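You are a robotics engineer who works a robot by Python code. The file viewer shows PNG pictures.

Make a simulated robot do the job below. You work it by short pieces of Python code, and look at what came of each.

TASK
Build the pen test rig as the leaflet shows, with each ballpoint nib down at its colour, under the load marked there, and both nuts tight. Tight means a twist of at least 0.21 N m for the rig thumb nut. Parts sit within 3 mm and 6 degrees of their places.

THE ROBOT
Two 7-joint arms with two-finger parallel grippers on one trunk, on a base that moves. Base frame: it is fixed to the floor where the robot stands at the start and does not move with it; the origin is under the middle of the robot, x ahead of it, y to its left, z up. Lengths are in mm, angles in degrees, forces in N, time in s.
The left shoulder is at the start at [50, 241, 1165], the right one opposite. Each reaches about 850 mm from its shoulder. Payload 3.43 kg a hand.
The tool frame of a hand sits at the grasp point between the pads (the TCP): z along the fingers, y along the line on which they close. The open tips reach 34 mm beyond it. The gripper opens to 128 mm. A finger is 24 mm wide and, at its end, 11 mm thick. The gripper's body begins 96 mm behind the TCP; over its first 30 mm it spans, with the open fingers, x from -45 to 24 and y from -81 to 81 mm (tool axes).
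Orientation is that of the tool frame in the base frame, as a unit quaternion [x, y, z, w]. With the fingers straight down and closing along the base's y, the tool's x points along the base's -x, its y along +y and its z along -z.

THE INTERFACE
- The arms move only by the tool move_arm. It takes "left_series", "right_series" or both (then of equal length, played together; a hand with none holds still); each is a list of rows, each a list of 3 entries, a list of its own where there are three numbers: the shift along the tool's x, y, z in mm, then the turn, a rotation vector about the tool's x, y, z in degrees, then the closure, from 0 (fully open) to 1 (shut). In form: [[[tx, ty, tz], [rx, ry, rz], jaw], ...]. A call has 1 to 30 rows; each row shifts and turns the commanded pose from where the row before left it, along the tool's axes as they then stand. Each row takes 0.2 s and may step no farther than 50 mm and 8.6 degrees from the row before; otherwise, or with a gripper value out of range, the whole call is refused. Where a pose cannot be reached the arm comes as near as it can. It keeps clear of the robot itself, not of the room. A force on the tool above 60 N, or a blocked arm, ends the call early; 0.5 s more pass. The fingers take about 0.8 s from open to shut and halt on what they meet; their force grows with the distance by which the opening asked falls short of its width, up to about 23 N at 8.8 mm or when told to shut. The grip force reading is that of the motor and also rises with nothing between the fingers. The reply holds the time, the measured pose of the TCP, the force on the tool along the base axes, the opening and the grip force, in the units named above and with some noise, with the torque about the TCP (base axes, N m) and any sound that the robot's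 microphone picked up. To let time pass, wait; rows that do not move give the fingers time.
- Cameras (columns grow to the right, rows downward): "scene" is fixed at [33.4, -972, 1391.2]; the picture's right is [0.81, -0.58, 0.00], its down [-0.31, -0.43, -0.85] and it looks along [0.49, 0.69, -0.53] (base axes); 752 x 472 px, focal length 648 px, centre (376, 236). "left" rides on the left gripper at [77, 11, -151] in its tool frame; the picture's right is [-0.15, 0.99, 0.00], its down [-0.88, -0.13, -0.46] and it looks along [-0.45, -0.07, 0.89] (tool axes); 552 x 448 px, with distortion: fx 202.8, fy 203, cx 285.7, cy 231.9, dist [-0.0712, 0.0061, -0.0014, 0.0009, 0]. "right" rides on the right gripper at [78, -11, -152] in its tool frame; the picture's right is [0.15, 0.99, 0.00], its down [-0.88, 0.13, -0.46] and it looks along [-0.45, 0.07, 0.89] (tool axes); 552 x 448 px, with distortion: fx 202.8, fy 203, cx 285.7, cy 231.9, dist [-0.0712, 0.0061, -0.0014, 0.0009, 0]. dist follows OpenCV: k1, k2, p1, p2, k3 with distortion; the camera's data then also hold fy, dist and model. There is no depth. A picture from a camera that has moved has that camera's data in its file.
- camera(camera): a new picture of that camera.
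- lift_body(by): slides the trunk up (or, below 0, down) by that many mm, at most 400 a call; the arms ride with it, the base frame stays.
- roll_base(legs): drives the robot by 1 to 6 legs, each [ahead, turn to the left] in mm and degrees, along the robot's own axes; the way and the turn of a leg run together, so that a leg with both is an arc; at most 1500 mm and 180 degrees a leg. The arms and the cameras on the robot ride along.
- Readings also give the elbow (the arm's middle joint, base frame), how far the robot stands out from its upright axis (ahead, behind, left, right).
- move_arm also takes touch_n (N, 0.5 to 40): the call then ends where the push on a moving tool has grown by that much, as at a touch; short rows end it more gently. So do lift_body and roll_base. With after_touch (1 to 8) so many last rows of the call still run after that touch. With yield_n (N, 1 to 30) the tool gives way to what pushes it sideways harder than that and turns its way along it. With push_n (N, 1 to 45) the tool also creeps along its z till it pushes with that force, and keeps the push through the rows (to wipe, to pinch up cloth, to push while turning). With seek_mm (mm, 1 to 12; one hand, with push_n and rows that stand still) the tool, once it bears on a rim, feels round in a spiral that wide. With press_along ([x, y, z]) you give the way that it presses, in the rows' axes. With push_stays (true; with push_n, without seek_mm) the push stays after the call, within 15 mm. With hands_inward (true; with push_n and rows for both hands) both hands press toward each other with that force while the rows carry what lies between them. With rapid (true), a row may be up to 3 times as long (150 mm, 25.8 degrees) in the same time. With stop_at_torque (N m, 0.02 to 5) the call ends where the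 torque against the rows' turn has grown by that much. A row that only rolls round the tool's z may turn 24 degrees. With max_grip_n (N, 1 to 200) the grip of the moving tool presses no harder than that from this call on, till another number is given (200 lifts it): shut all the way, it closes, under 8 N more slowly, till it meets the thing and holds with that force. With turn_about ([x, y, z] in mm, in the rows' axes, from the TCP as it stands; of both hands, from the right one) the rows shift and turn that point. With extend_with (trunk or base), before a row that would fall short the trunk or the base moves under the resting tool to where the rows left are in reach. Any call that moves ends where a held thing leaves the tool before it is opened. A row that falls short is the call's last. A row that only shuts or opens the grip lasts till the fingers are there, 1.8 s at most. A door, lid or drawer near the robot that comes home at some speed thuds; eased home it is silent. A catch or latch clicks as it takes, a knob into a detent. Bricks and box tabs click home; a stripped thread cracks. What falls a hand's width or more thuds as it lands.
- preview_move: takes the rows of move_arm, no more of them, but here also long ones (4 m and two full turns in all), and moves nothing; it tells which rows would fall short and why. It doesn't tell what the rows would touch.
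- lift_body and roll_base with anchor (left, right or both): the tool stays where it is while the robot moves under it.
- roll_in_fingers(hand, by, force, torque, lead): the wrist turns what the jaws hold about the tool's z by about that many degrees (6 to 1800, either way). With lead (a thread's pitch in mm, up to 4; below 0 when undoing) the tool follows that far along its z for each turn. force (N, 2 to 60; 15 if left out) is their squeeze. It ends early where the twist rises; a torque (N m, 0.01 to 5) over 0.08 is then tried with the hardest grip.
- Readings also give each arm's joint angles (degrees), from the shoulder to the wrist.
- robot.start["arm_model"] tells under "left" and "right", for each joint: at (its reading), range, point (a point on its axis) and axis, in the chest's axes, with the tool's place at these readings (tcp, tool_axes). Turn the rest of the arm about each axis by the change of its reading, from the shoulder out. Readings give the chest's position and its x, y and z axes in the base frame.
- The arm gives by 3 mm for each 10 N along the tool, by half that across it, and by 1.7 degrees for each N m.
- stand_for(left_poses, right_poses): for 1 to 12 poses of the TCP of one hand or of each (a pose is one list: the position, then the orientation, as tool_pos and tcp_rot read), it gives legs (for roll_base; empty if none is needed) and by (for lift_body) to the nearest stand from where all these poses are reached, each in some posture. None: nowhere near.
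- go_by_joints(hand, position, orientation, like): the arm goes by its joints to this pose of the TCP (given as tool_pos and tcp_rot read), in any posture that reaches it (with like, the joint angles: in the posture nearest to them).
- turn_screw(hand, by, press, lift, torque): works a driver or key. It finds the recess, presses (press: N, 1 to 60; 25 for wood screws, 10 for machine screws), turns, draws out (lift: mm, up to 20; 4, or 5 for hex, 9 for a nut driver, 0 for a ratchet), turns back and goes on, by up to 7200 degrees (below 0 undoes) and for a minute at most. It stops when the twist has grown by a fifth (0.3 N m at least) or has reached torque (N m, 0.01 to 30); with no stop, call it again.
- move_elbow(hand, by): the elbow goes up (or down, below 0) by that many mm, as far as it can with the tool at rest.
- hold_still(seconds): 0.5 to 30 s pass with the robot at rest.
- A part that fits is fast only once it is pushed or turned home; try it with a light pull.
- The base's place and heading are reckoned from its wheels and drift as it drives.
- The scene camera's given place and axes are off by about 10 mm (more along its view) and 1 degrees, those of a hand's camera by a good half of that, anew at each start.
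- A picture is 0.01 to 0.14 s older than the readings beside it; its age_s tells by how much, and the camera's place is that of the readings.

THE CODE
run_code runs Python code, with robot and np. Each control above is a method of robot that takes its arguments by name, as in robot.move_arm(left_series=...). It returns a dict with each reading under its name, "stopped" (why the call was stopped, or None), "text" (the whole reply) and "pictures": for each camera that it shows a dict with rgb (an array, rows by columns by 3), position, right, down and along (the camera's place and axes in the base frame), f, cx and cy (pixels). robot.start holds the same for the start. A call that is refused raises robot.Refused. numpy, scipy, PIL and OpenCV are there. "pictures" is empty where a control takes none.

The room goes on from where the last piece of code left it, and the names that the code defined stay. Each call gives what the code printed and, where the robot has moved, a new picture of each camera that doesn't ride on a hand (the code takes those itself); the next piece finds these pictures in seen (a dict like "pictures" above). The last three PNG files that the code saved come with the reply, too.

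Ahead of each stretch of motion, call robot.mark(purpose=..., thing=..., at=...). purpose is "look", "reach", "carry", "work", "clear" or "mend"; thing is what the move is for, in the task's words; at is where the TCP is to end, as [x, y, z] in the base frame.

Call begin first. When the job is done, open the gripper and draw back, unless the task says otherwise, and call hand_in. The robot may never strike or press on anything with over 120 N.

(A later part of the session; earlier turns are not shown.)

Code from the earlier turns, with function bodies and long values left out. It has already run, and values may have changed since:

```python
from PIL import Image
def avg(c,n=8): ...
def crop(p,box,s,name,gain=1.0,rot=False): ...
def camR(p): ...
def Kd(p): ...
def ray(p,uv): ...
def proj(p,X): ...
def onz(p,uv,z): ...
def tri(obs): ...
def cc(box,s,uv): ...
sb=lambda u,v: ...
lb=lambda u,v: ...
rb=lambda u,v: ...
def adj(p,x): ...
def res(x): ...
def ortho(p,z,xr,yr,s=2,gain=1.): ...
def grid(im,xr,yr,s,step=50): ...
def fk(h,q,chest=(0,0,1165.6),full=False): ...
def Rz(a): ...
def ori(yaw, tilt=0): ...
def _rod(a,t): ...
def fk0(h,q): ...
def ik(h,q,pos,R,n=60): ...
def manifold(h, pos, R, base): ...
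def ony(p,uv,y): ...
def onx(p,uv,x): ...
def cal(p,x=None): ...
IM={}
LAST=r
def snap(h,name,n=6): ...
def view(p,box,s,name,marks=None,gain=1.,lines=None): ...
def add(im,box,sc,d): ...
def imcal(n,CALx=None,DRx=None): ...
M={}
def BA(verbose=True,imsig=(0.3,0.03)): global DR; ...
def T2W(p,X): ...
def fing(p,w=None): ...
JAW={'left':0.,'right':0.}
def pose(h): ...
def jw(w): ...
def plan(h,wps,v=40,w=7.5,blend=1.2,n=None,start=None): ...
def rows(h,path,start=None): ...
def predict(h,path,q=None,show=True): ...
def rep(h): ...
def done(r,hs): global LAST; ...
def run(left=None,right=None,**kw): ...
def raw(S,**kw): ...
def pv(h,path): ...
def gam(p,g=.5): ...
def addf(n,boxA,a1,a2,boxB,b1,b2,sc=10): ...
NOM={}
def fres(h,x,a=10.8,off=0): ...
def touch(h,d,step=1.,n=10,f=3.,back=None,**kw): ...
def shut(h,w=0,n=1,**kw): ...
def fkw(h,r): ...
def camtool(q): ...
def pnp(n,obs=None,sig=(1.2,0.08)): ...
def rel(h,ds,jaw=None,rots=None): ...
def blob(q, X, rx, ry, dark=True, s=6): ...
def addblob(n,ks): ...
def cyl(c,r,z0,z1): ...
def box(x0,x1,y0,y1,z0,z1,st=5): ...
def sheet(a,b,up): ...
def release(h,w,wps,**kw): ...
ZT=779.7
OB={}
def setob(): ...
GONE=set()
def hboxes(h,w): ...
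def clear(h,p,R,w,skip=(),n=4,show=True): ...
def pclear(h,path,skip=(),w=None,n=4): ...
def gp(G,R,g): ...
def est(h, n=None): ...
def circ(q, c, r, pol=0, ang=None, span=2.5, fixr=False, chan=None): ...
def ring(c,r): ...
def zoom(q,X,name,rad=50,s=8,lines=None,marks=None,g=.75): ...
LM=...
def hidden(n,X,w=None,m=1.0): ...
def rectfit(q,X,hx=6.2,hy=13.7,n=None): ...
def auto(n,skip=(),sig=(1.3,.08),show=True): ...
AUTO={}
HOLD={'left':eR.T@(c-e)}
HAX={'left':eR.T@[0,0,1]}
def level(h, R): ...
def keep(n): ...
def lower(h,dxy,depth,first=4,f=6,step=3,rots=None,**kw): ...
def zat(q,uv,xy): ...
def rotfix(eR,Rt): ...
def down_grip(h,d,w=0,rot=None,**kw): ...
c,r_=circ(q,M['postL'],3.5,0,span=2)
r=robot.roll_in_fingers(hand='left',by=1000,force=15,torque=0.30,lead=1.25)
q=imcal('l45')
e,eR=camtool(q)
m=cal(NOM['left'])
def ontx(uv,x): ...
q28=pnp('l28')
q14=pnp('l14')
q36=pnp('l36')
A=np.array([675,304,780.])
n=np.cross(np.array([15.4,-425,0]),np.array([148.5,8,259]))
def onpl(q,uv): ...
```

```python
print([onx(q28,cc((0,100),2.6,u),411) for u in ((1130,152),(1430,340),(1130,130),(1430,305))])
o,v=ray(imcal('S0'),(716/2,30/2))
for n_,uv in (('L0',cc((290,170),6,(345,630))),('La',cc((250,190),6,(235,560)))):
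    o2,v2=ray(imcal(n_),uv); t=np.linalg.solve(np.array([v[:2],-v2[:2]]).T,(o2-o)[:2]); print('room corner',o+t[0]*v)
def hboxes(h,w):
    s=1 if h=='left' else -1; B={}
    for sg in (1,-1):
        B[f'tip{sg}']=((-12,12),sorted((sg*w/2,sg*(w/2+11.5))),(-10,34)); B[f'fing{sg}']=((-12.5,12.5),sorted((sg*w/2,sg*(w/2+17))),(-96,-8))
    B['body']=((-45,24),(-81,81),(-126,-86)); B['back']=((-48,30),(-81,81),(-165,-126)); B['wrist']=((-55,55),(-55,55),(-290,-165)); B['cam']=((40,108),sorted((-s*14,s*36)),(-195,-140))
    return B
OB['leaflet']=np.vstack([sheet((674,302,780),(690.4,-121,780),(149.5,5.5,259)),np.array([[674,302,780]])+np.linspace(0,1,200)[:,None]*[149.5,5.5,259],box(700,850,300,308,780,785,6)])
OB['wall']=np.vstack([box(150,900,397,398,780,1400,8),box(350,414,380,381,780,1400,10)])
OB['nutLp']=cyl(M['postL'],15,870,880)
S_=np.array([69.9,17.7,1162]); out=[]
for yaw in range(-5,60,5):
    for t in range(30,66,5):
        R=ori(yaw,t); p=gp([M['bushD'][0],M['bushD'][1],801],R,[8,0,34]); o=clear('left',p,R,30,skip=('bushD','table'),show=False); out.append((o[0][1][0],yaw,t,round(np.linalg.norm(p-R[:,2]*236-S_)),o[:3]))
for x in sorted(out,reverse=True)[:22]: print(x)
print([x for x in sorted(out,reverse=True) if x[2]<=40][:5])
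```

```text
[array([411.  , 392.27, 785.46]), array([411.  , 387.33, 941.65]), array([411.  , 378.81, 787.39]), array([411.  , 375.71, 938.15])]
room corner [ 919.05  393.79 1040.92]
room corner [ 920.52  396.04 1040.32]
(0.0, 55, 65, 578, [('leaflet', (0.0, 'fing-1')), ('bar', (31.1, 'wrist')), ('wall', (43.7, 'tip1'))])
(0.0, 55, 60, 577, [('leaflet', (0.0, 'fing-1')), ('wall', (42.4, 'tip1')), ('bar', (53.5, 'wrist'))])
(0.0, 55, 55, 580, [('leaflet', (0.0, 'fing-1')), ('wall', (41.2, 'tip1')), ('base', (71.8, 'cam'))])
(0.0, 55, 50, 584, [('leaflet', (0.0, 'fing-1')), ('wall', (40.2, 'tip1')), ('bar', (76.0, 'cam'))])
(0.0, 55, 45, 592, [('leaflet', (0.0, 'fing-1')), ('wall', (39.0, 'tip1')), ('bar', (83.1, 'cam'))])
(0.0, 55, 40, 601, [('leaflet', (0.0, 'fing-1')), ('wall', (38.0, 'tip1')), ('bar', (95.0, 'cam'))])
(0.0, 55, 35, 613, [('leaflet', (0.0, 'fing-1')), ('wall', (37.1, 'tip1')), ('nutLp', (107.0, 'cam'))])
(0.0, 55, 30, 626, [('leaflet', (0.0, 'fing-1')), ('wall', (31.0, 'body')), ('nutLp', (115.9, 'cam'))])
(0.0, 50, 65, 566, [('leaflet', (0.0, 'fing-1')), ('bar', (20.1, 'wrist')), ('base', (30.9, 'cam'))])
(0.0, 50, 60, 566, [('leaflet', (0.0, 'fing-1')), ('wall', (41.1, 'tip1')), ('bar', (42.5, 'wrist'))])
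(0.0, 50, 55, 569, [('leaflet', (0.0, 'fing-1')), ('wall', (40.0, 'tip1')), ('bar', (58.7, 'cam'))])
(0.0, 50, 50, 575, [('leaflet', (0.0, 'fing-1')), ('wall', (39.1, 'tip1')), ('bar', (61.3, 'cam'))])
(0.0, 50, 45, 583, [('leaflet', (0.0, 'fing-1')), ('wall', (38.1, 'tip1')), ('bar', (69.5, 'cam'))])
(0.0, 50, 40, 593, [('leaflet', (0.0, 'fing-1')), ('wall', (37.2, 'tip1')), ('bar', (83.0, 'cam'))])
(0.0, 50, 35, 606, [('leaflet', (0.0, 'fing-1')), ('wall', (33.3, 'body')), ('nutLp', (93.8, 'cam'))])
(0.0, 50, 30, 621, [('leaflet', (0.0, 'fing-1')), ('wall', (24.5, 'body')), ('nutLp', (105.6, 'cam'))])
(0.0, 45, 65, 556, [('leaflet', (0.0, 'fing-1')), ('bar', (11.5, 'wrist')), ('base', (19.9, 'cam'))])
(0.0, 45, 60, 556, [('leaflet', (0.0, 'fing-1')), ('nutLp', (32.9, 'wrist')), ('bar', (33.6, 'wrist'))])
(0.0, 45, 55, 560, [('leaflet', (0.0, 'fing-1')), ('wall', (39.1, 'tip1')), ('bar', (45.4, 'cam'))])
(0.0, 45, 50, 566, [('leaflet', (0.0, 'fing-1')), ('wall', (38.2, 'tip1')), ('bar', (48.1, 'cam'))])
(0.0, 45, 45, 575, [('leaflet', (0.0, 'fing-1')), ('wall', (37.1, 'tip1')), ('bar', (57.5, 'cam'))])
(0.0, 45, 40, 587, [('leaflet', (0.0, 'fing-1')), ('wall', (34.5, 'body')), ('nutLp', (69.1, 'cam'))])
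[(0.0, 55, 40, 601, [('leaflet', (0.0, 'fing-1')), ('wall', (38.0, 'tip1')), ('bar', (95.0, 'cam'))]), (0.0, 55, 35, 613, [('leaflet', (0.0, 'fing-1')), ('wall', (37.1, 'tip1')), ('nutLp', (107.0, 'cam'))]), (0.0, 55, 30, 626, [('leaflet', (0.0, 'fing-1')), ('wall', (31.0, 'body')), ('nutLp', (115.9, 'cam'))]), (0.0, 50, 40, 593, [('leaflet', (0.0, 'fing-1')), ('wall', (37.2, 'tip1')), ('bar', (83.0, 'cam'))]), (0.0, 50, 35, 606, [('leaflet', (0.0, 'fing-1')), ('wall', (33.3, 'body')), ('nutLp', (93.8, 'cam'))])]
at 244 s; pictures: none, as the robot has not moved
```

```python
OB['wall']=np.vstack([box(150,900,392,393,780,1400,8),box(350,414,376,377,780,1400,10)])
robot.mark(purpose='clear',thing='left thumb nut',at=[540,250,1080])
done(robot.move_elbow(hand='left',by=150),['left'])
p0,R0_=pose('left')
pl=plan('left',[(p0+[0,-3,45],None,None,25),([540,250,1080],ori(30),40)]); predict('left',pl); pclear('left',pl[1:]); pv('left',pl)
run(left=pl)
for yaw in (-90,-60,-30,0,30):
    print(yaw,end=' '); clear('right',np.array([*M['nutR'][:2],815.3]),ori(yaw),42,skip=('nutR','table'))
```

```text
left t=246.1 stop=None pos=[462.5 210.1 908.4] yaw=-59.34 tilt=-0.74 roll=0.37 F=[-0.9, -0.2, -0.1] T=[0.03, 0.06, 0.0] w=44.6 gf=0.2 elbow=[198.3, 286.8, 1256.9] q=[114.3, 39.5, -128.1, 96.5, 106.7, -67.4, -38.4] chestz=1163.2
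left elbow end [ 240.  226. 1319.] ymax 286.0 zmin 1260.0 q end [ 125.   24. -130.   61.  129.  -87.   28.] margin [ 45.  47.  17.  47.  35.  28. 133.]
path clear [('nutLp', (29.6, 'tip1', 0)), ('postL', (31.0, 'tip1', 0)), ('bar', (38.4, 'tip-1', 0)), ('wall', (48.0, 'back', 13))]
preview every row is in reach
left t=249.6 stop=None pos=[ 540.7  249.3 1079.1] yaw=30.02 tilt=-0.28 roll=-0.16 F=[-0.4, -0.1, -0.3] T=[0.01, -0.02, -0.01] w=39.9 gf=0.1 elbow=[239.1, 236.8, 1308.8] q=[121.7, 25.6, -122.8, 60.9, 123.3, -89.8, 30.3] chestz=1163.4
extra {"left joints allow a turn about the tool's z of": [200.0, -150.0]}
-90 clear [('pen_blue', (0.0, 'body')), ('holder', (22.5, 'fing-1')), ('bushC', (29.3, 'fing1')), ('label', (29.8, 'fing-1'))]
-60 clear [('label', (12.7, 'fing-1')), ('holder', (21.9, 'fing-1')), ('pen_blue', (23.4, 'body')), ('bushC', (31.0, 'fing1'))]
-30 clear [('label', (3.2, 'fing-1')), ('holder', (38.3, 'fing-1')), ('pen_blue', (43.3, 'cam')), ('pen_red', (44.0, 'cam'))]
0 clear [('label', (4.3, 'fing-1')), ('pen_blue', (43.3, 'cam')), ('pen_red', (43.6, 'cam')), ('holder', (48.0, 'fing1'))]
30 clear [('label', (3.6, 'fing-1')), ('holder', (30.7, 'fing1')), ('pen_blue', (36.6, 'body')), ('bushC', (39.2, 'tip-1'))]
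at 250 s; pictures: scene
```

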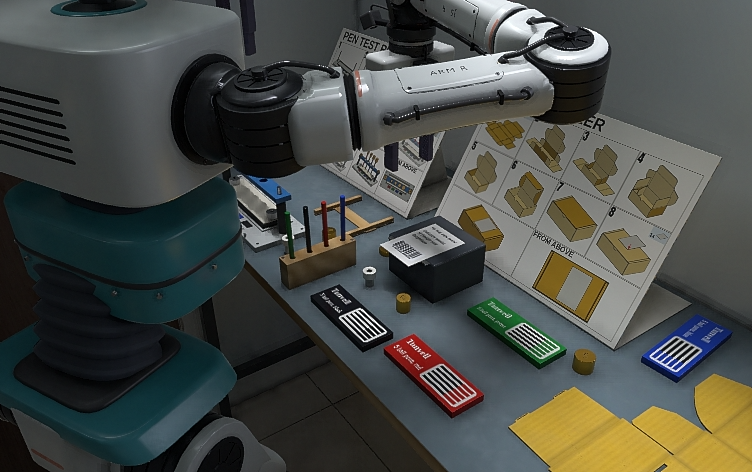

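```python
q7=pnp('r7'); print([onz(q7,cc((60,0),3.5,u),ZT) for u in ((738,600),(930,622))],[onz(q7,cc((60,0),3.5,u),840) for u in ((720,635),(960,660),(645,663),(897,697))],[onz(q7,cc((60,0),3.5,u),830) for u in ((357,390),(665,427),(660,496))])
print({k:M[k] for k in ('nutR','bushA','bushB','bushC','blue_top','red_top','black_top','green_top','wC','wB','wD','wL')})
Rg=ori(-58,0); G=np.array([M['nutR'][0],M['nutR'][1],ZT+1.6+34]); clear('right',G,Rg,41,skip=('nutR','table'))
robot.mark(purpose='reach',thing='right thumb nut',at=G.round(0).tolist())
pa=plan('right',[(G+[4,0,110],Rg,41),(G+[0,0,35],None,None,25)]); predict('right',pa); pclear('right',pa); pv('right',pa)
run(right=pa,max_grip_n=200); snap('right','r8'); q=auto('r8'); e,eR=camtool(q); print(e,est('right','r8')[0])
c,r_=circ(q,M['nutR'],14.3,0)
_=view(gam(q,.9),(130,0,430,300),3.5,'a.png',M,lines=[ring(c,r_)])
```

```text
r7 corr [-0.21  0.28 -0.09 -0.03  0.04 -0.02] rms 0.09
[array([ 561.81, -241.43,  779.7 ]), array([ 665.45, -238.23,  779.7 ])] [array([ 557.82, -247.38,  840.  ]), array([ 669.45, -243.08,  840.  ]), array([ 524.55, -265.03,  840.  ]), array([ 643.94, -264.81,  840.  ])] [array([ 393.53, -165.88,  830.  ]), array([ 525.02, -165.09,  830.  ]), array([ 524.95, -192.66,  830.  ])]
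{'nutR': array([ 590.5 , -192.72,  788.84]), 'bushA': array([ 508.48, -257.33,  808.23]), 'bushB': array([448.85, -88.77, 808.29]), 'bushC': array([ 664.55, -199.48,  808.19]), 'blue_top': array([ 508.85, -180.69,  912.28]), 'red_top': array([ 473.09, -180.41,  912.21]), 'black_top': array([ 441.45, -177.81,  912.15]), 'green_top': array([ 409.21, -177.98,  912.13]), 'wC': array([ 525.27, -101.25,  802.13]), 'wB': array([ 515.56, -342.01,  801.53]), 'wD': array([ 640.75, -590.08,  801.68]), 'wL': array([438.36, 302.92, 801.96])}
clear [('label', (11.8, 'fing-1')), ('holder', (22.9, 'fing-1')), ('pen_blue', (25.6, 'body')), ('bushC', (31.9, 'fing1'))]
right elbow end [ 585. -490. 1129.] ymax -490.0 zmin 1129.0 q end [ 82.  44. -95. 110. -99.  82. -29.] margin [ 72.  67.  52.  27.  65.  17. 142.]
path clear [('label', (15.2, 'tip-1', 7)), ('holder', (27.2, 'tip-1', 8)), ('nutR', (28.0, 'tip1', 8)), ('bushC', (33.1, 'tip1', 8))]
preview every row is in reach
right t=252.2 stop=None pos=[ 590.1 -193.3  850.9] yaw=-58.15 tilt=0.04 roll=0.16 F=[0.6, 0.8, -0.4] T=[0.0, 0.0, 0.03] w=41.2 gf=0.0 elbow=[587.0, -491.6, 1127.3] q=[80.9, 44.3, -93.4, 109.8, -99.6, 83.1, -29.1] chestz=1163.4
extra {"right joints allow a turn about the tool's z of": [200.0, -140.0]}
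r8 cam in tool [  78.5   -10.55 -153.29] [-0.4524, 0.0666, 0.8892]
r8 corr [-0.24  1.09  0.4 ] {'nutR': [0.2, -0.4], 'bushA': [-0.3, 0.1], 'scr_BR': [0.1, 0.1]}
[ 590.13 -191.58  852.66] [ 590.23 -192.85  850.9 ]
circle [ 590.66 -193.2   788.84] d=28.66 inl 69 / 72
at 252 s; pictures: scene, a.png
```

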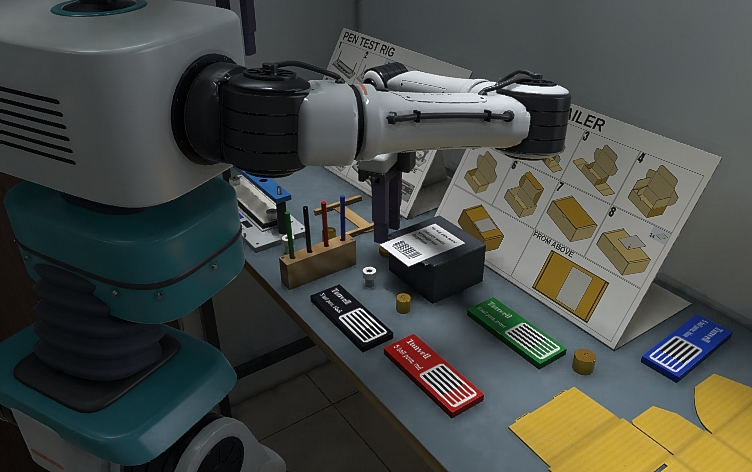

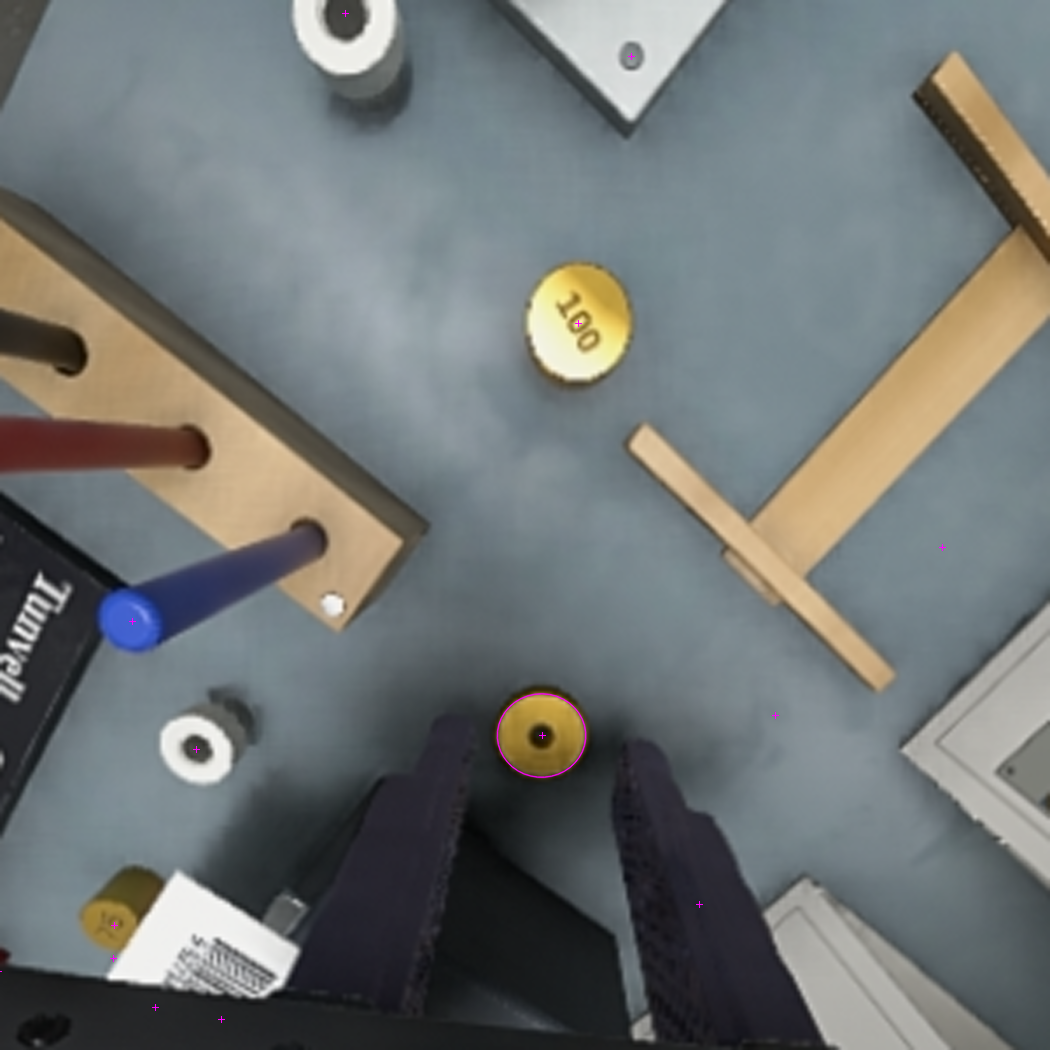

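```python
keep('r8'); add('r8',(130,0),3.5,dict(wC=(579,322),blue_top=(129,619),bushB=(345,14),wB=(111,921)))
e2=e.copy(); e2[2]=851.8
d=np.array([c[0],c[1],ZT+1.8+34])-e2; print(d,rotfix(eR,Rg))
down_grip('right',d,rot=rotfix(eR,Rg))
snap('right','r9'); q=auto('r9',skip=('nutR',)); 
cw,_=circ(q,M['wC'],13,0); 
q=pnp('r9',[(M[k],u) for k,u in AUTO.get('r9',{}).items()]+[(M['wC'],proj(q,cw)[0])]); e,eR=camtool(q); print(e,est('right','r9')[0])
c,r_=circ(q,M['nutR'],3.9,-1,span=2.5); HOLD['right']=eR.T@(c-e); HAX['right']=eR.T@[0,0,1]; print(HOLD,HAX)
_=zoom(q,c,'a.png',50,9,lines=[ring(c,r_),ring(c,14.5)])
```

```text
[  0.53  -1.62 -36.3 ] [-0.    0.18  0.08]
right t=254.1 stop=None pos=[ 591.1 -193.6  814.6] yaw=-58.05 tilt=-0.46 roll=-0.12 F=[0.0, 0.3, -1.1] T=[0.02, -0.02, 0.02] w=28.8 gf=23.1 elbow=[582.7, -490.5, 1107.9] q=[77.0, 44.0, -95.1, 107.5, -103.1, 79.1, -30.2] chestz=1163.4
extra {"right joints allow a turn about the tool's z of": [200.0, -140.0]}
r9 cam in tool [  77.22  -10.69 -153.37] [-0.4511, 0.0683, 0.8898]
r9 corr [-1.15  0.12  0.08] {'bushA': [-0.0, -0.0]}
circle [ 525.24 -101.13  802.13] d=24.96 inl 63 / 72
r9 corr [-1.14  0.03 -0.03 -0.    0.01 -0.01] rms 0.03
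[ 590.94 -193.74  815.89] [ 591.63 -193.9   814.57]
circle [ 590.78 -193.23  788.84] d=8.11 inl 72 / 72
{'left': array([ 0.39, -0.06, 26.45]), 'right': array([ 0.28,  0.11, 27.05])} {'left': array([-0.  ,  0.01, -1.  ]), 'right': array([ 0.01,  0.  , -1.  ])}
box (np.int64(235), np.int64(171), np.int64(335), np.int64(271)) scale 9
at 254 s; pictures: scene, a.png
```

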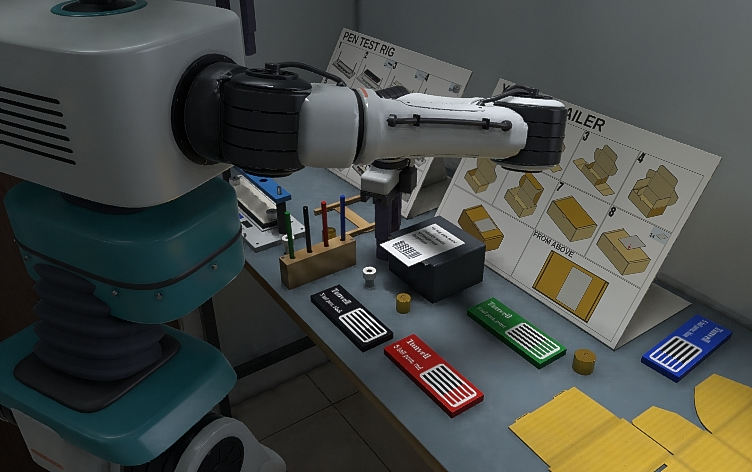

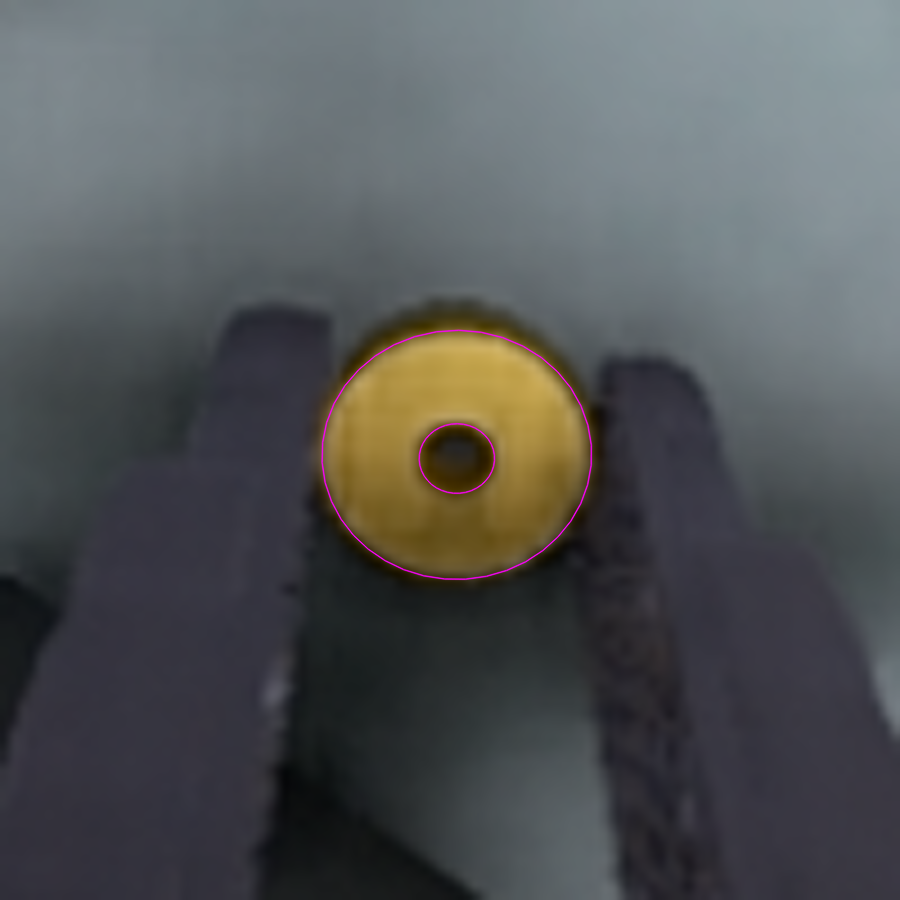

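```python
GONE.add('nutR'); setob()
for k in ('H0','H1','H2','H3'): LM[k]=(7.55,0)
M['H0'][:2]=462.6,145.0; M['H1'][:2]=462.72,105.0; M['H2'][:2]=462.84,65.0; M['H3'][:2]=462.96,25.0
Rp=ori(20,0); P1=gp([M['postR'][0],M['postR'][1],884+9+5],Rp,HOLD['right'])
robot.mark(purpose='carry',thing='right thumb nut onto the post',at=(P1-[0,0,9]).round(0).tolist())
p0,_=pose('right')
pa=plan('right',[(p0+[3,3,80],None,None,30),([545,-115,945],ori(-25),None,35),(P1+[5,-6,14],Rp,None,25),(P1,None,None,12)]); predict('right',pa); pclear('right',pa[1:],w=29); pv('right',pa)
run(right=pa); snap('right','r10'); q=auto('r10',skip=('postR','postL','H0','H1','H2','H3')); e,eR=camtool(q); print(e,est('right','r10')[0]); c=e+eR@HOLD['right']; print('held',c,eR[:,2],M['postR'])
_=view(gam(q,.8),(130,0,480,300),4,'a.png',M,lines=[ring(c,14.5)])
Sn=avg('scene',3); _=view(Sn,(215,130,325,240),9,'b.png',gain=1.5)
```

```text
right elbow end [ 581. -316. 1157.] ymax -316.0 zmin 1114.0 q end [ 89.  12. -89. 102. -91.  91. -83.] margin [80. 35. 53. 34. 62. 22. 89.]
path clear [('postR', (13.1, 'tip1', 14)), ('label', (19.1, 'tip-1', 0)), ('bar', (21.1, 'tip-1', 14)), ('spR', (31.6, 'tip1', 14))]
preview every row is in reach
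right t=257.7 stop=None pos=[464.2 -38.4 924.3] yaw=20.04 tilt=0.32 roll=-0.17 F=[0.6, 0.6, -0.8] T=[0.0, 0.0, 0.02] w=28.8 gf=22.7 elbow=[580.7, -314.6, 1158.9] q=[88.7, 11.8, -89.4, 102.4, -91.4, 90.9, -83.0] chestz=1163.8
extra {"right joints allow a turn about the tool's z of": [250.0, -80.0]}
r10 cam in tool [  78.33  -11.18 -151.4 ] [-0.4509, 0.0675, 0.8901]
r10 corr [-0.88 -0.35  1.55] {'bushA': [-0.1, -0.2], 'scr_FL': [-0.3, -0.1], 'red': [0.1, -0.1], 'green': [-0.0, -0.0], 'blue': [0.0, 0.2], 'black': [0.2, 0.2]}
[462.87 -39.05 925.15] [463.69 -38.71 923.91]
held [462.72 -39.11 898.1 ] [ 0.01 -0.   -1.  ] [463.05 -39.23 883.14]
at 258 s; pictures: scene, a.png, b.png
```

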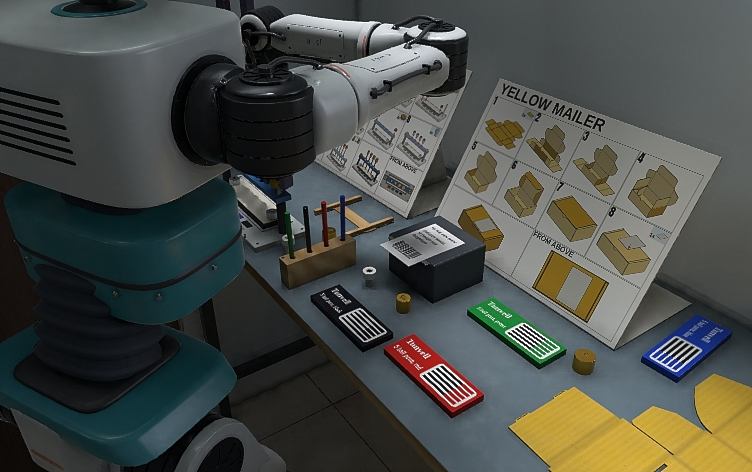

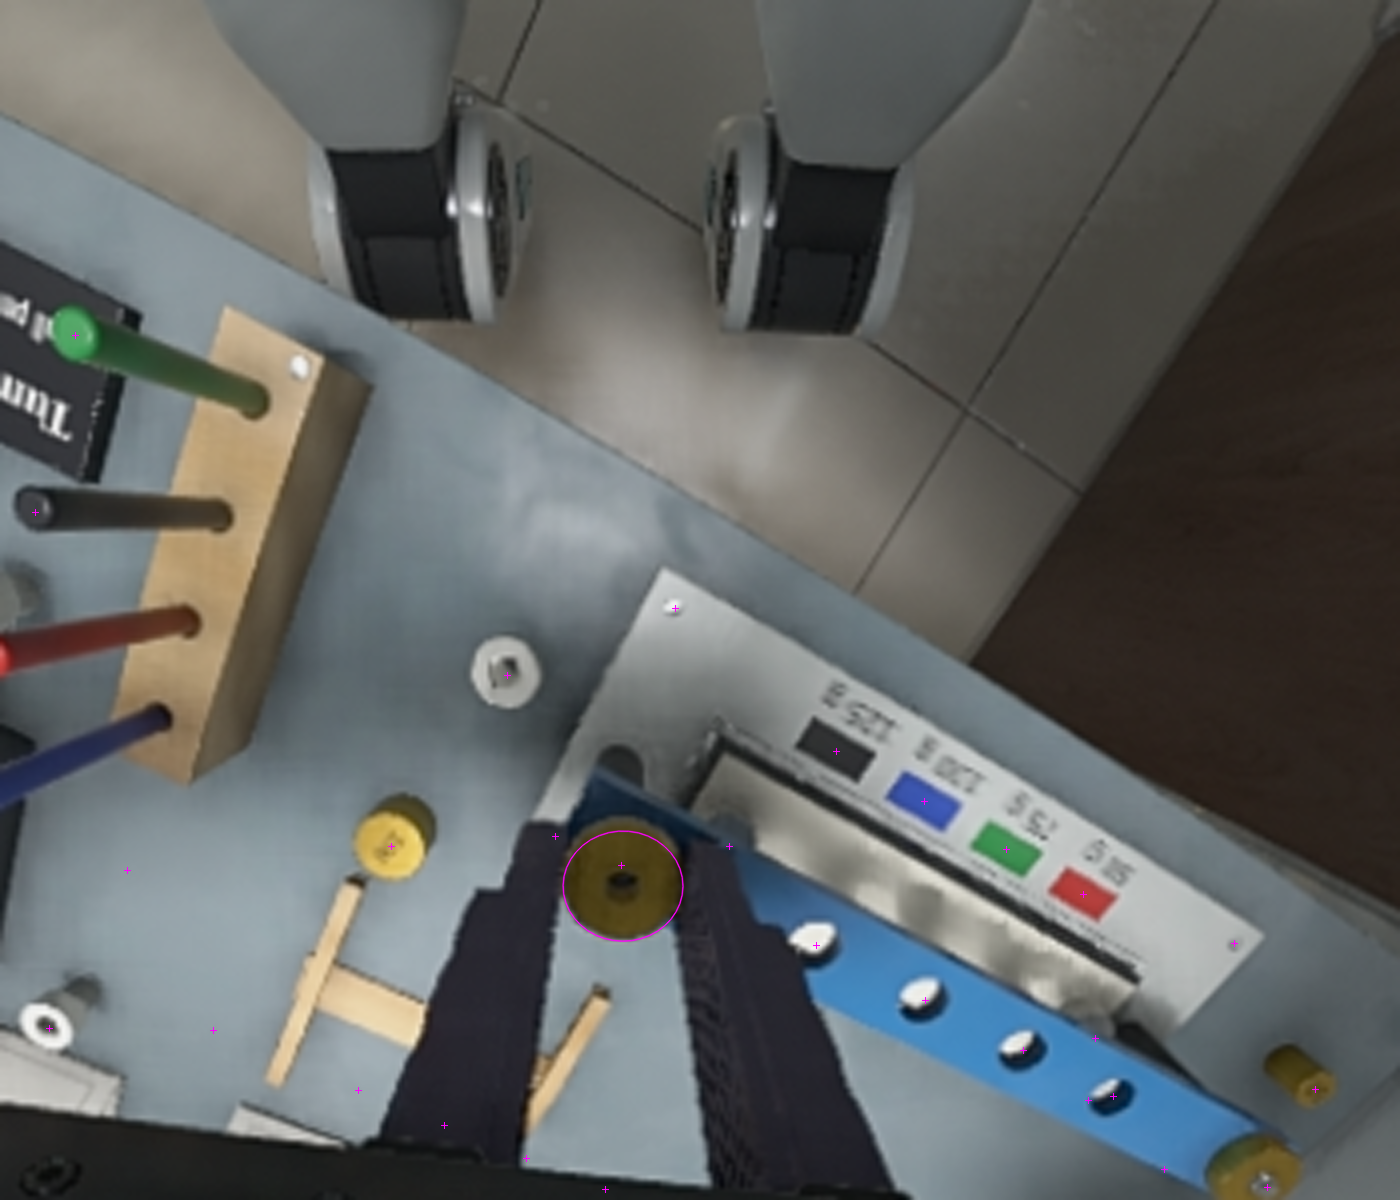

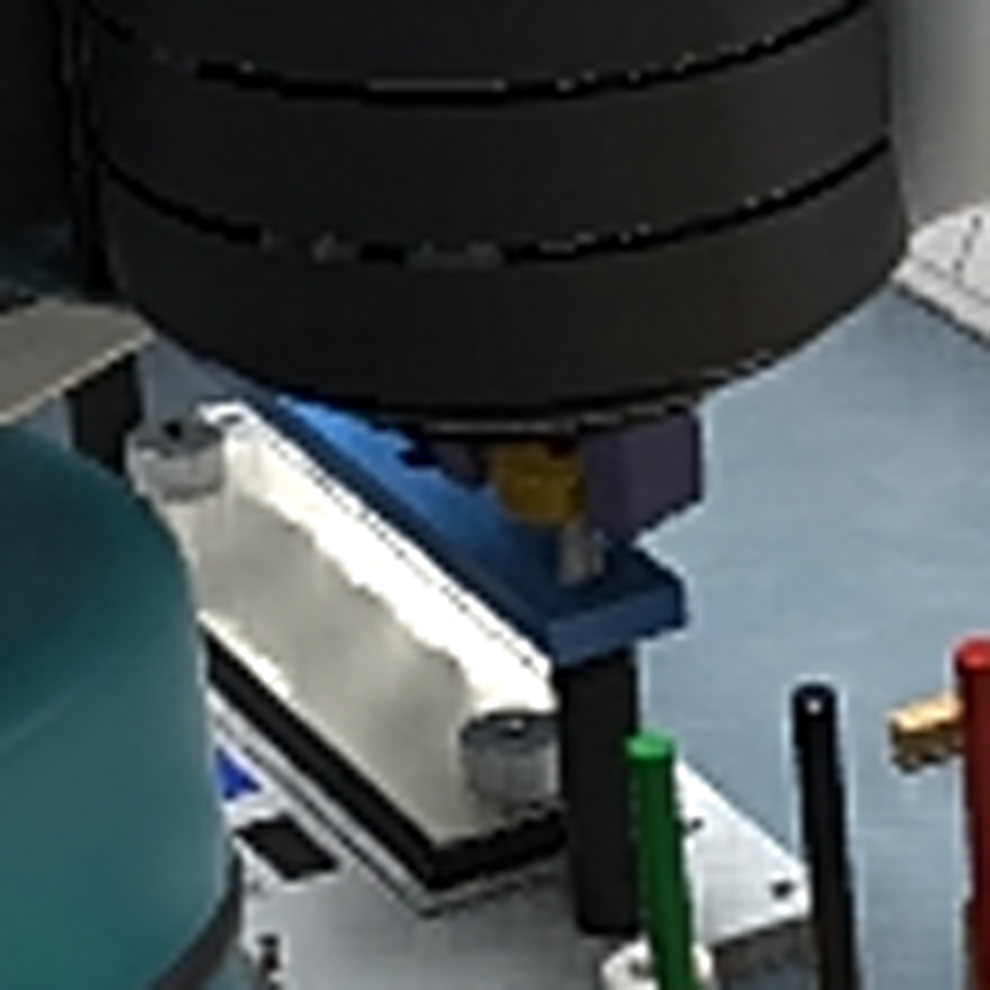

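```python
keep('r10'); add('r10',(130,0),4,dict(green_top=(76,334),black_top=(35,508),wC=(390,845),bushB=(506,672),bushC=(47,1025)))
robot.mark(purpose='work',thing='right thumb nut, start it on the thread',at=[463,-39,913])
d=M['postR']-c
r=raw({'right':rel('right',[[d[0],d[1],-1]]+[[0,0,0]]*7)},push_n=4)
snap('right','r11'); q=auto('r11',skip=('postR','postL','H0','H1','H2','H3')); e,eR=camtool(q); c=e+eR@HOLD['right']; print('held',c,eR[:,2],M['postR'],fkw('right',LAST)[0])
_=zoom(q,c,'a.png',50,9,lines=[ring(c,14.5),ring(M['postR'],3)],g=.55)
```

```text
right t=259.5 stop=None pos=[463.2 -39.8 911.7] yaw=20.04 tilt=0.32 roll=-0.17 F=[0.9, -0.1, 3.1] T=[-0.06, 0.01, 0.06] w=28.8 gf=23.4 elbow=[581.6, -314.5, 1147.6] q=[87.5, 11.9, -90.5, 102.2, -92.8, 89.8, -83.1] chestz=1163.9
extra {"right joints allow a turn about the tool's z of": [260.0, -80.0]}
r11 cam in tool [  76.39  -11.14 -152.19] [-0.4508, 0.0662, 0.8902]
r11 corr [-1.04 -0.13  0.98] {'bushA': [-0.1, -0.0], 'red': [0.1, -0.2], 'green': [-0.1, -0.1], 'blue': [-0.1, 0.1], 'black': [0.3, 0.1]}
held [463.32 -39.57 885.72] [ 0.01 -0.   -1.  ] [463.05 -39.23 883.14] [464.27 -39.48 910.99]
box (np.int64(235), np.int64(171), np.int64(335), np.int64(271)) scale 9
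at 260 s; pictures: scene, a.png
```

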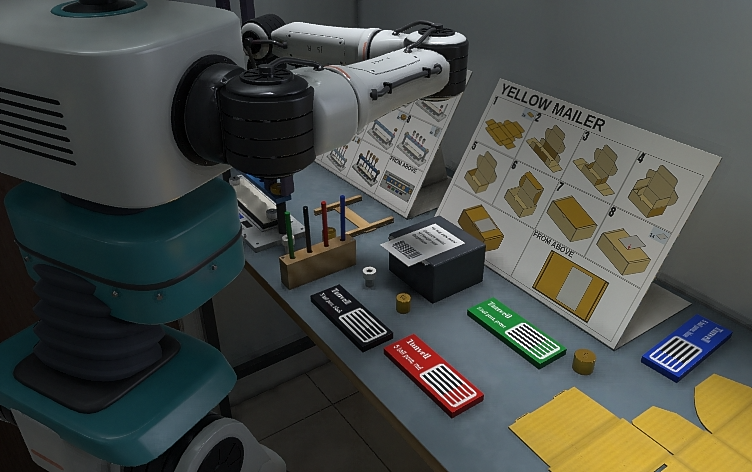

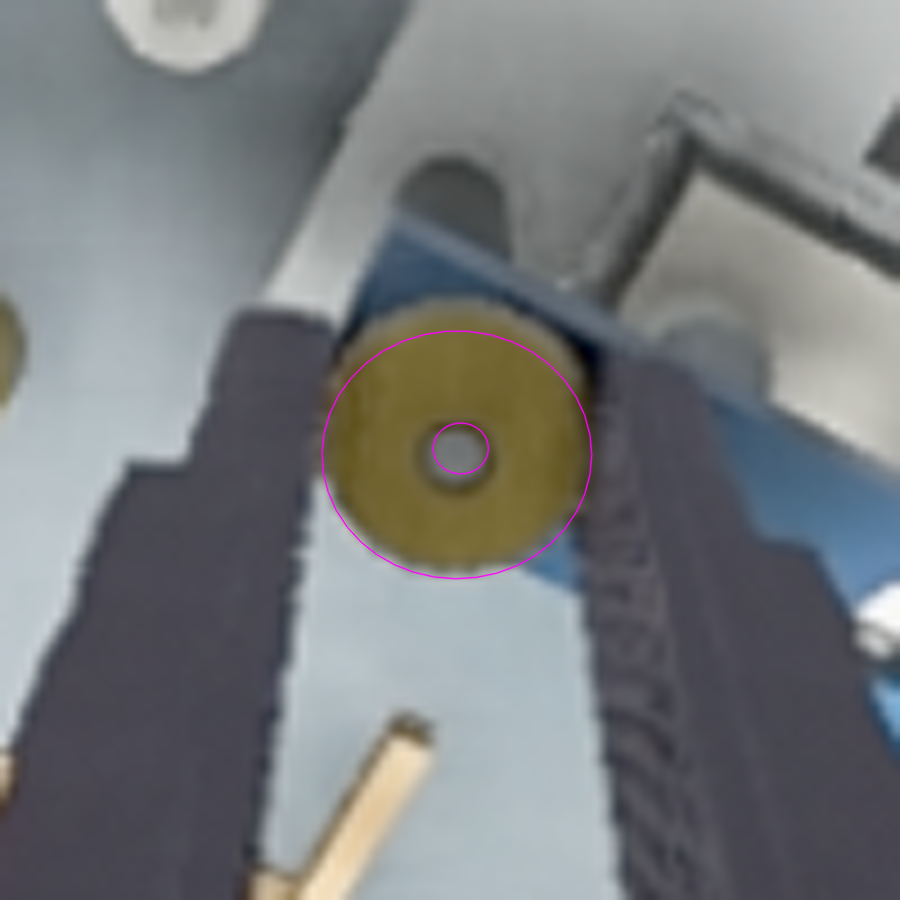

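```python
S=[[[0,0,0],[0,0,12],1.]]+[[[0,0,0],[0,0,22],1.]]*9+[[[0,0,0],[0,0,10],1.]]
r=raw({'right':S},push_n=4,stop_at_torque=0.15,turn_about=[0.28,0.11,30])
F=np.array(r['right_wrist_force']); assert r['stopped'] is None
robot.mark(purpose='work',thing='right thumb nut, screw it down and tighten',at=[463,-39,907])
raw({'right':[[[0,0,0],[0,0,0],jw(37)]]+rel('right',[[F[0]*.15,F[1]*.15,1.8]],jaw=37)})
snap('right','r12'); q=imcal('r12'); e,eR=camtool(q); c,r_=circ(q,M['postR']+[0,0,1],3.0,0,span=2); print('post in tool',eR.T@(c-e),e)
_=zoom(q,M['postR'],'a.png',45,8,lines=[ring(c,r_)],g=.6)
```

```text
right t=262.4 stop=None pos=[462.9 -39.5 909.2] yaw=160.08 tilt=-0.08 roll=0.45 F=[-2.3, -1.6, 2.8] T=[0.0, 0.0, -0.01] w=28.8 gf=22.9 elbow=[578.2, -314.0, 1128.2] q=[82.7, 11.5, -85.6, 101.8, -96.2, 94.7, 136.2] chestz=1163.8
extra {"right joints allow a turn about the tool's z of": [40.0, -300.0]}
right t=263.1 stop=None pos=[463.  -39.5 909.2] yaw=159.96 tilt=-0.08 roll=0.45 F=[0.2, -0.2, -0.1] T=[0.01, 0.01, 0.0] w=36.9 gf=0.1 elbow=[578.2, -314.0, 1128.2] q=[82.6, 11.5, -85.6, 101.9, -96.2, 94.7, 136.4] chestz=1163.8
extra {"right joints allow a turn about the tool's z of": [40.0, -300.0]}
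r12 cam in tool [  77.64  -10.63 -154.48] [-0.4522, 0.0659, 0.8895]
circle [462.14 -40.03 884.14] d=5.98 inl 72 / 72
post in tool [-0.24  0.2  27.57] [462.48 -39.73 911.71]
box (np.int64(239), np.int64(176), np.int64(329), np.int64(266)) scale 8
at 263 s; pictures: scene, a.png
```

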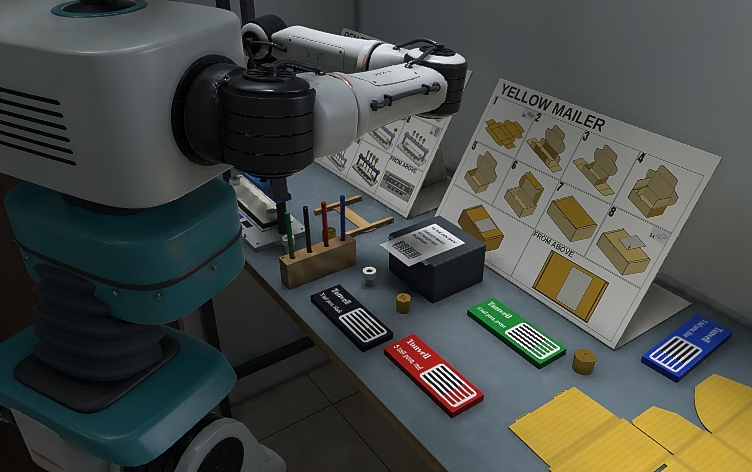

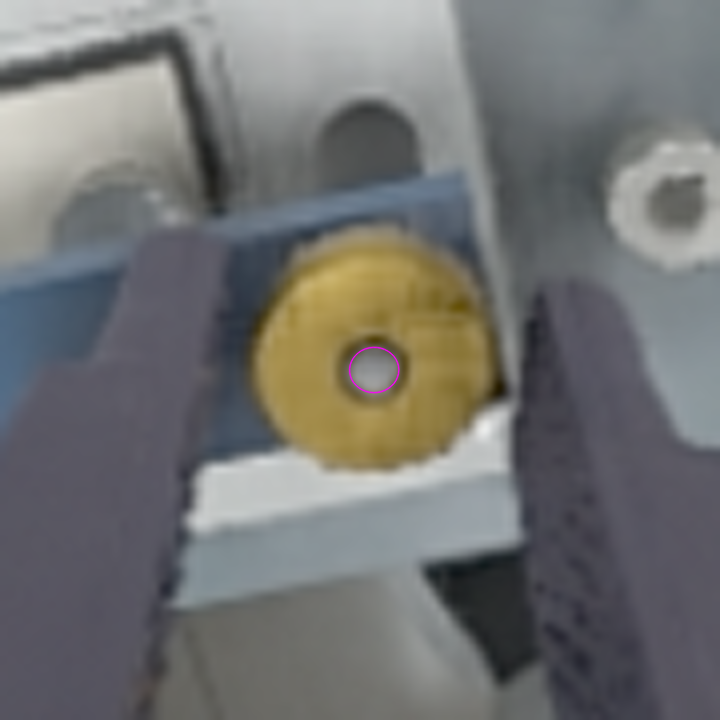

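```python
r=robot.roll_in_fingers(hand='right',by=1700,force=15,torque=0.30,lead=1.25); done(r,['right']); JAW['right']=jw(r['right_grip_width']); print(r['text'].split('chest axes')[1])
snap('right','r13'); q=imcal('r13'); e,eR=camtool(q); print(e,fkw('right',LAST)[0])
_=zoom(q,M['postR'],'a.png',45,8,lines=[ring(M['postR'],3)])
Sn=avg('scene',3); _=view(Sn,(235,150,325,240),10,'b.png',gain=1.5)
```

```text
right t=321.5 stop=None pos=[462.7 -39.2 906.5] yaw=140.01 tilt=0.28 roll=0.23 F=[0.1, 0.2, 0.2] T=[-0.03, -0.02, 0.0] w=44.9 gf=0.1 elbow=[577.1, -320.3, 1115.3] q=[80.2, 11.7, -83.8, 102.0, -98.2, 95.9, 155.9] chestz=1163.8
extra {'fingers rolled': 920.0, 'strokes': 6}
: [[0.8946, 0.4468, 0.0], [-0.4468, 0.8946, 0.0], [0.0, 0.0, 1.0]]
fingers rolled: 920.0
strokes: 6
r13 cam in tool [  77.31  -12.92 -152.44] [-0.45, 0.0672, 0.8906]
[463.48 -37.7  906.78] [462.93 -39.06 906.2 ]
box (np.int64(242), np.int64(178), np.int64(332), np.int64(268)) scale 8
at 322 s; pictures: scene, a.png, b.png
```

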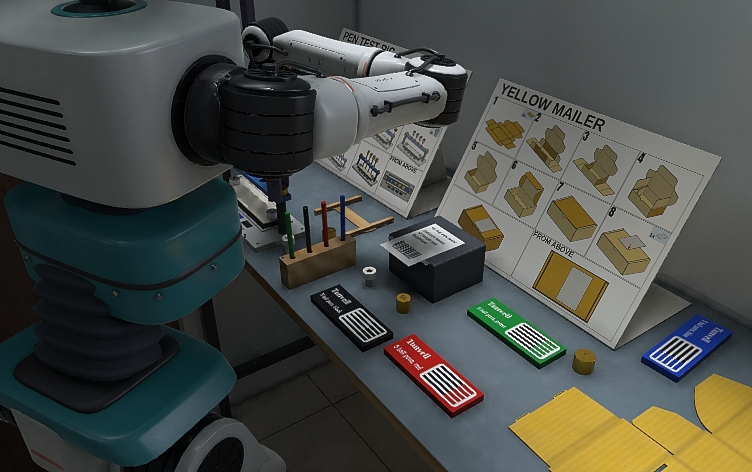

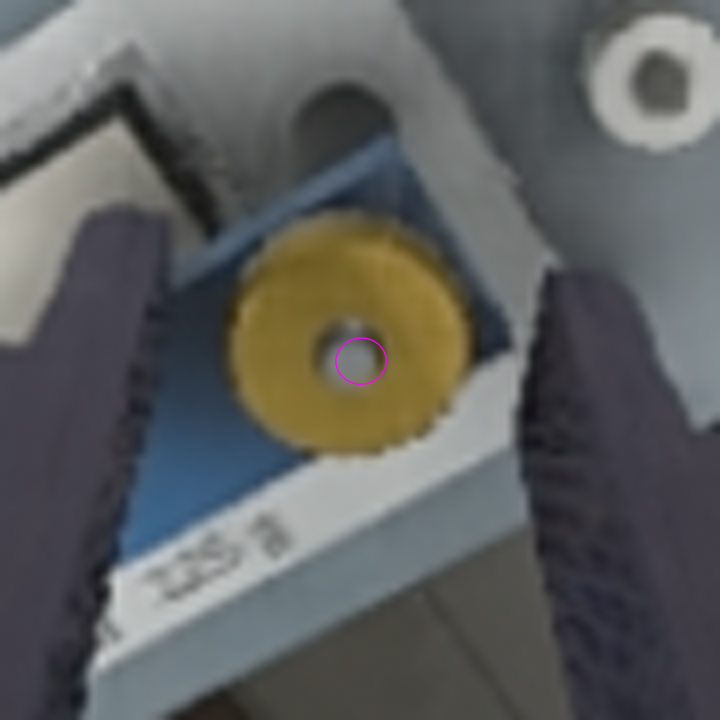

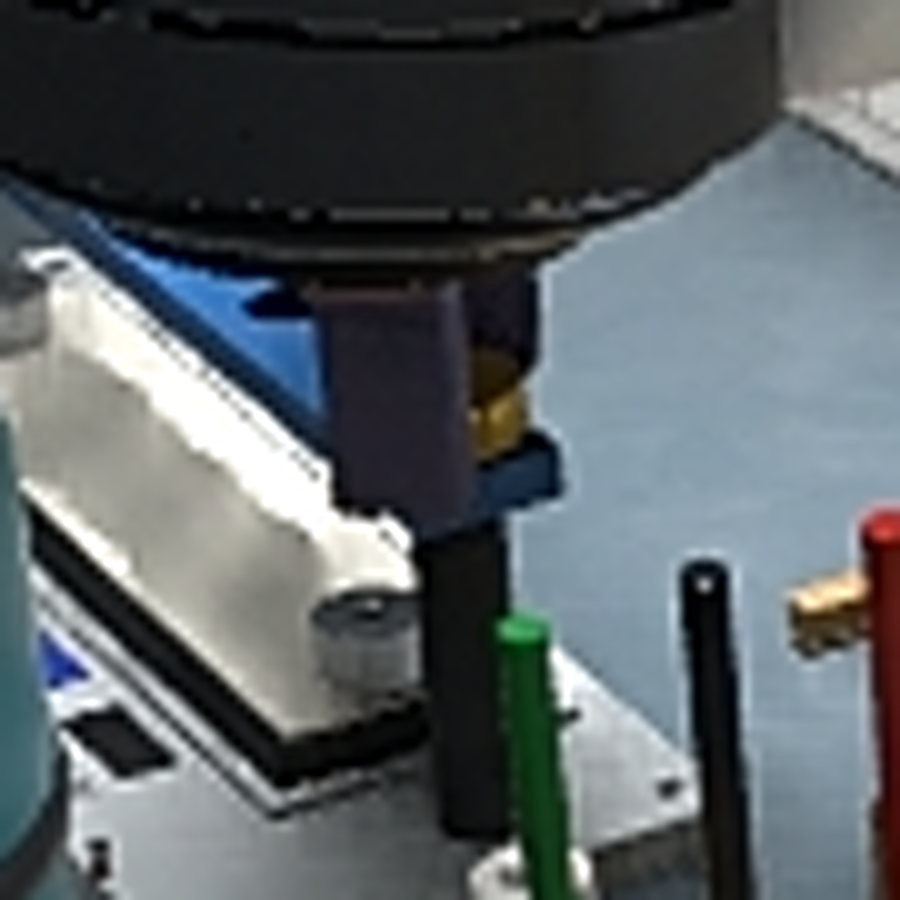

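```python
r=robot.roll_in_fingers(hand='right',by=900,force=15,torque=0.30,lead=0.4); done(r,['right']); JAW['right']=jw(r['right_grip_width']); print(r['text'].split('chest axes')[1])
snap('right','r14'); q=imcal('r14'); e,eR=camtool(q); print(e,fkw('right',LAST)[0])
_=zoom(q,M['postR'],'a.png',45,8,lines=[ring(M['postR'],3)])
Sn=avg('scene',3); _=view(Sn,(235,150,325,240),10,'b.png',gain=1.5)
```

```text
right t=391.1 stop=the twist at the wrist rose to the torque asked for pos=[462.1 -39.7 905.8] yaw=-96.81 tilt=-0.22 roll=-0.42 F=[-0.9, 0.7, 0.6] T=[0.0, -0.02, 0.01] w=44.9 gf=0.0 elbow=[578.8, -317.5, 1131.2] q=[83.4, 12.3, -87.0, 102.2, -95.6, 92.5, 32.9] chestz=1163.8
extra {'fingers rolled': 772.0, 'strokes': 7}
: [[0.8946, 0.4468, 0.0], [-0.4468, 0.8946, 0.0], [0.0, 0.0, 1.0]]
fingers rolled: 772.0
strokes: 7
stopped: the twist at the wrist rose to the torque asked for
r14 cam in tool [  78.88   -9.16 -152.84] [-0.4514, 0.0668, 0.8897]
[464.24 -39.   906.61] [463.82 -39.57 906.69]
box (np.int64(239), np.int64(179), np.int64(329), np.int64(269)) scale 8
at 391 s; pictures: scene, a.png, b.png
```

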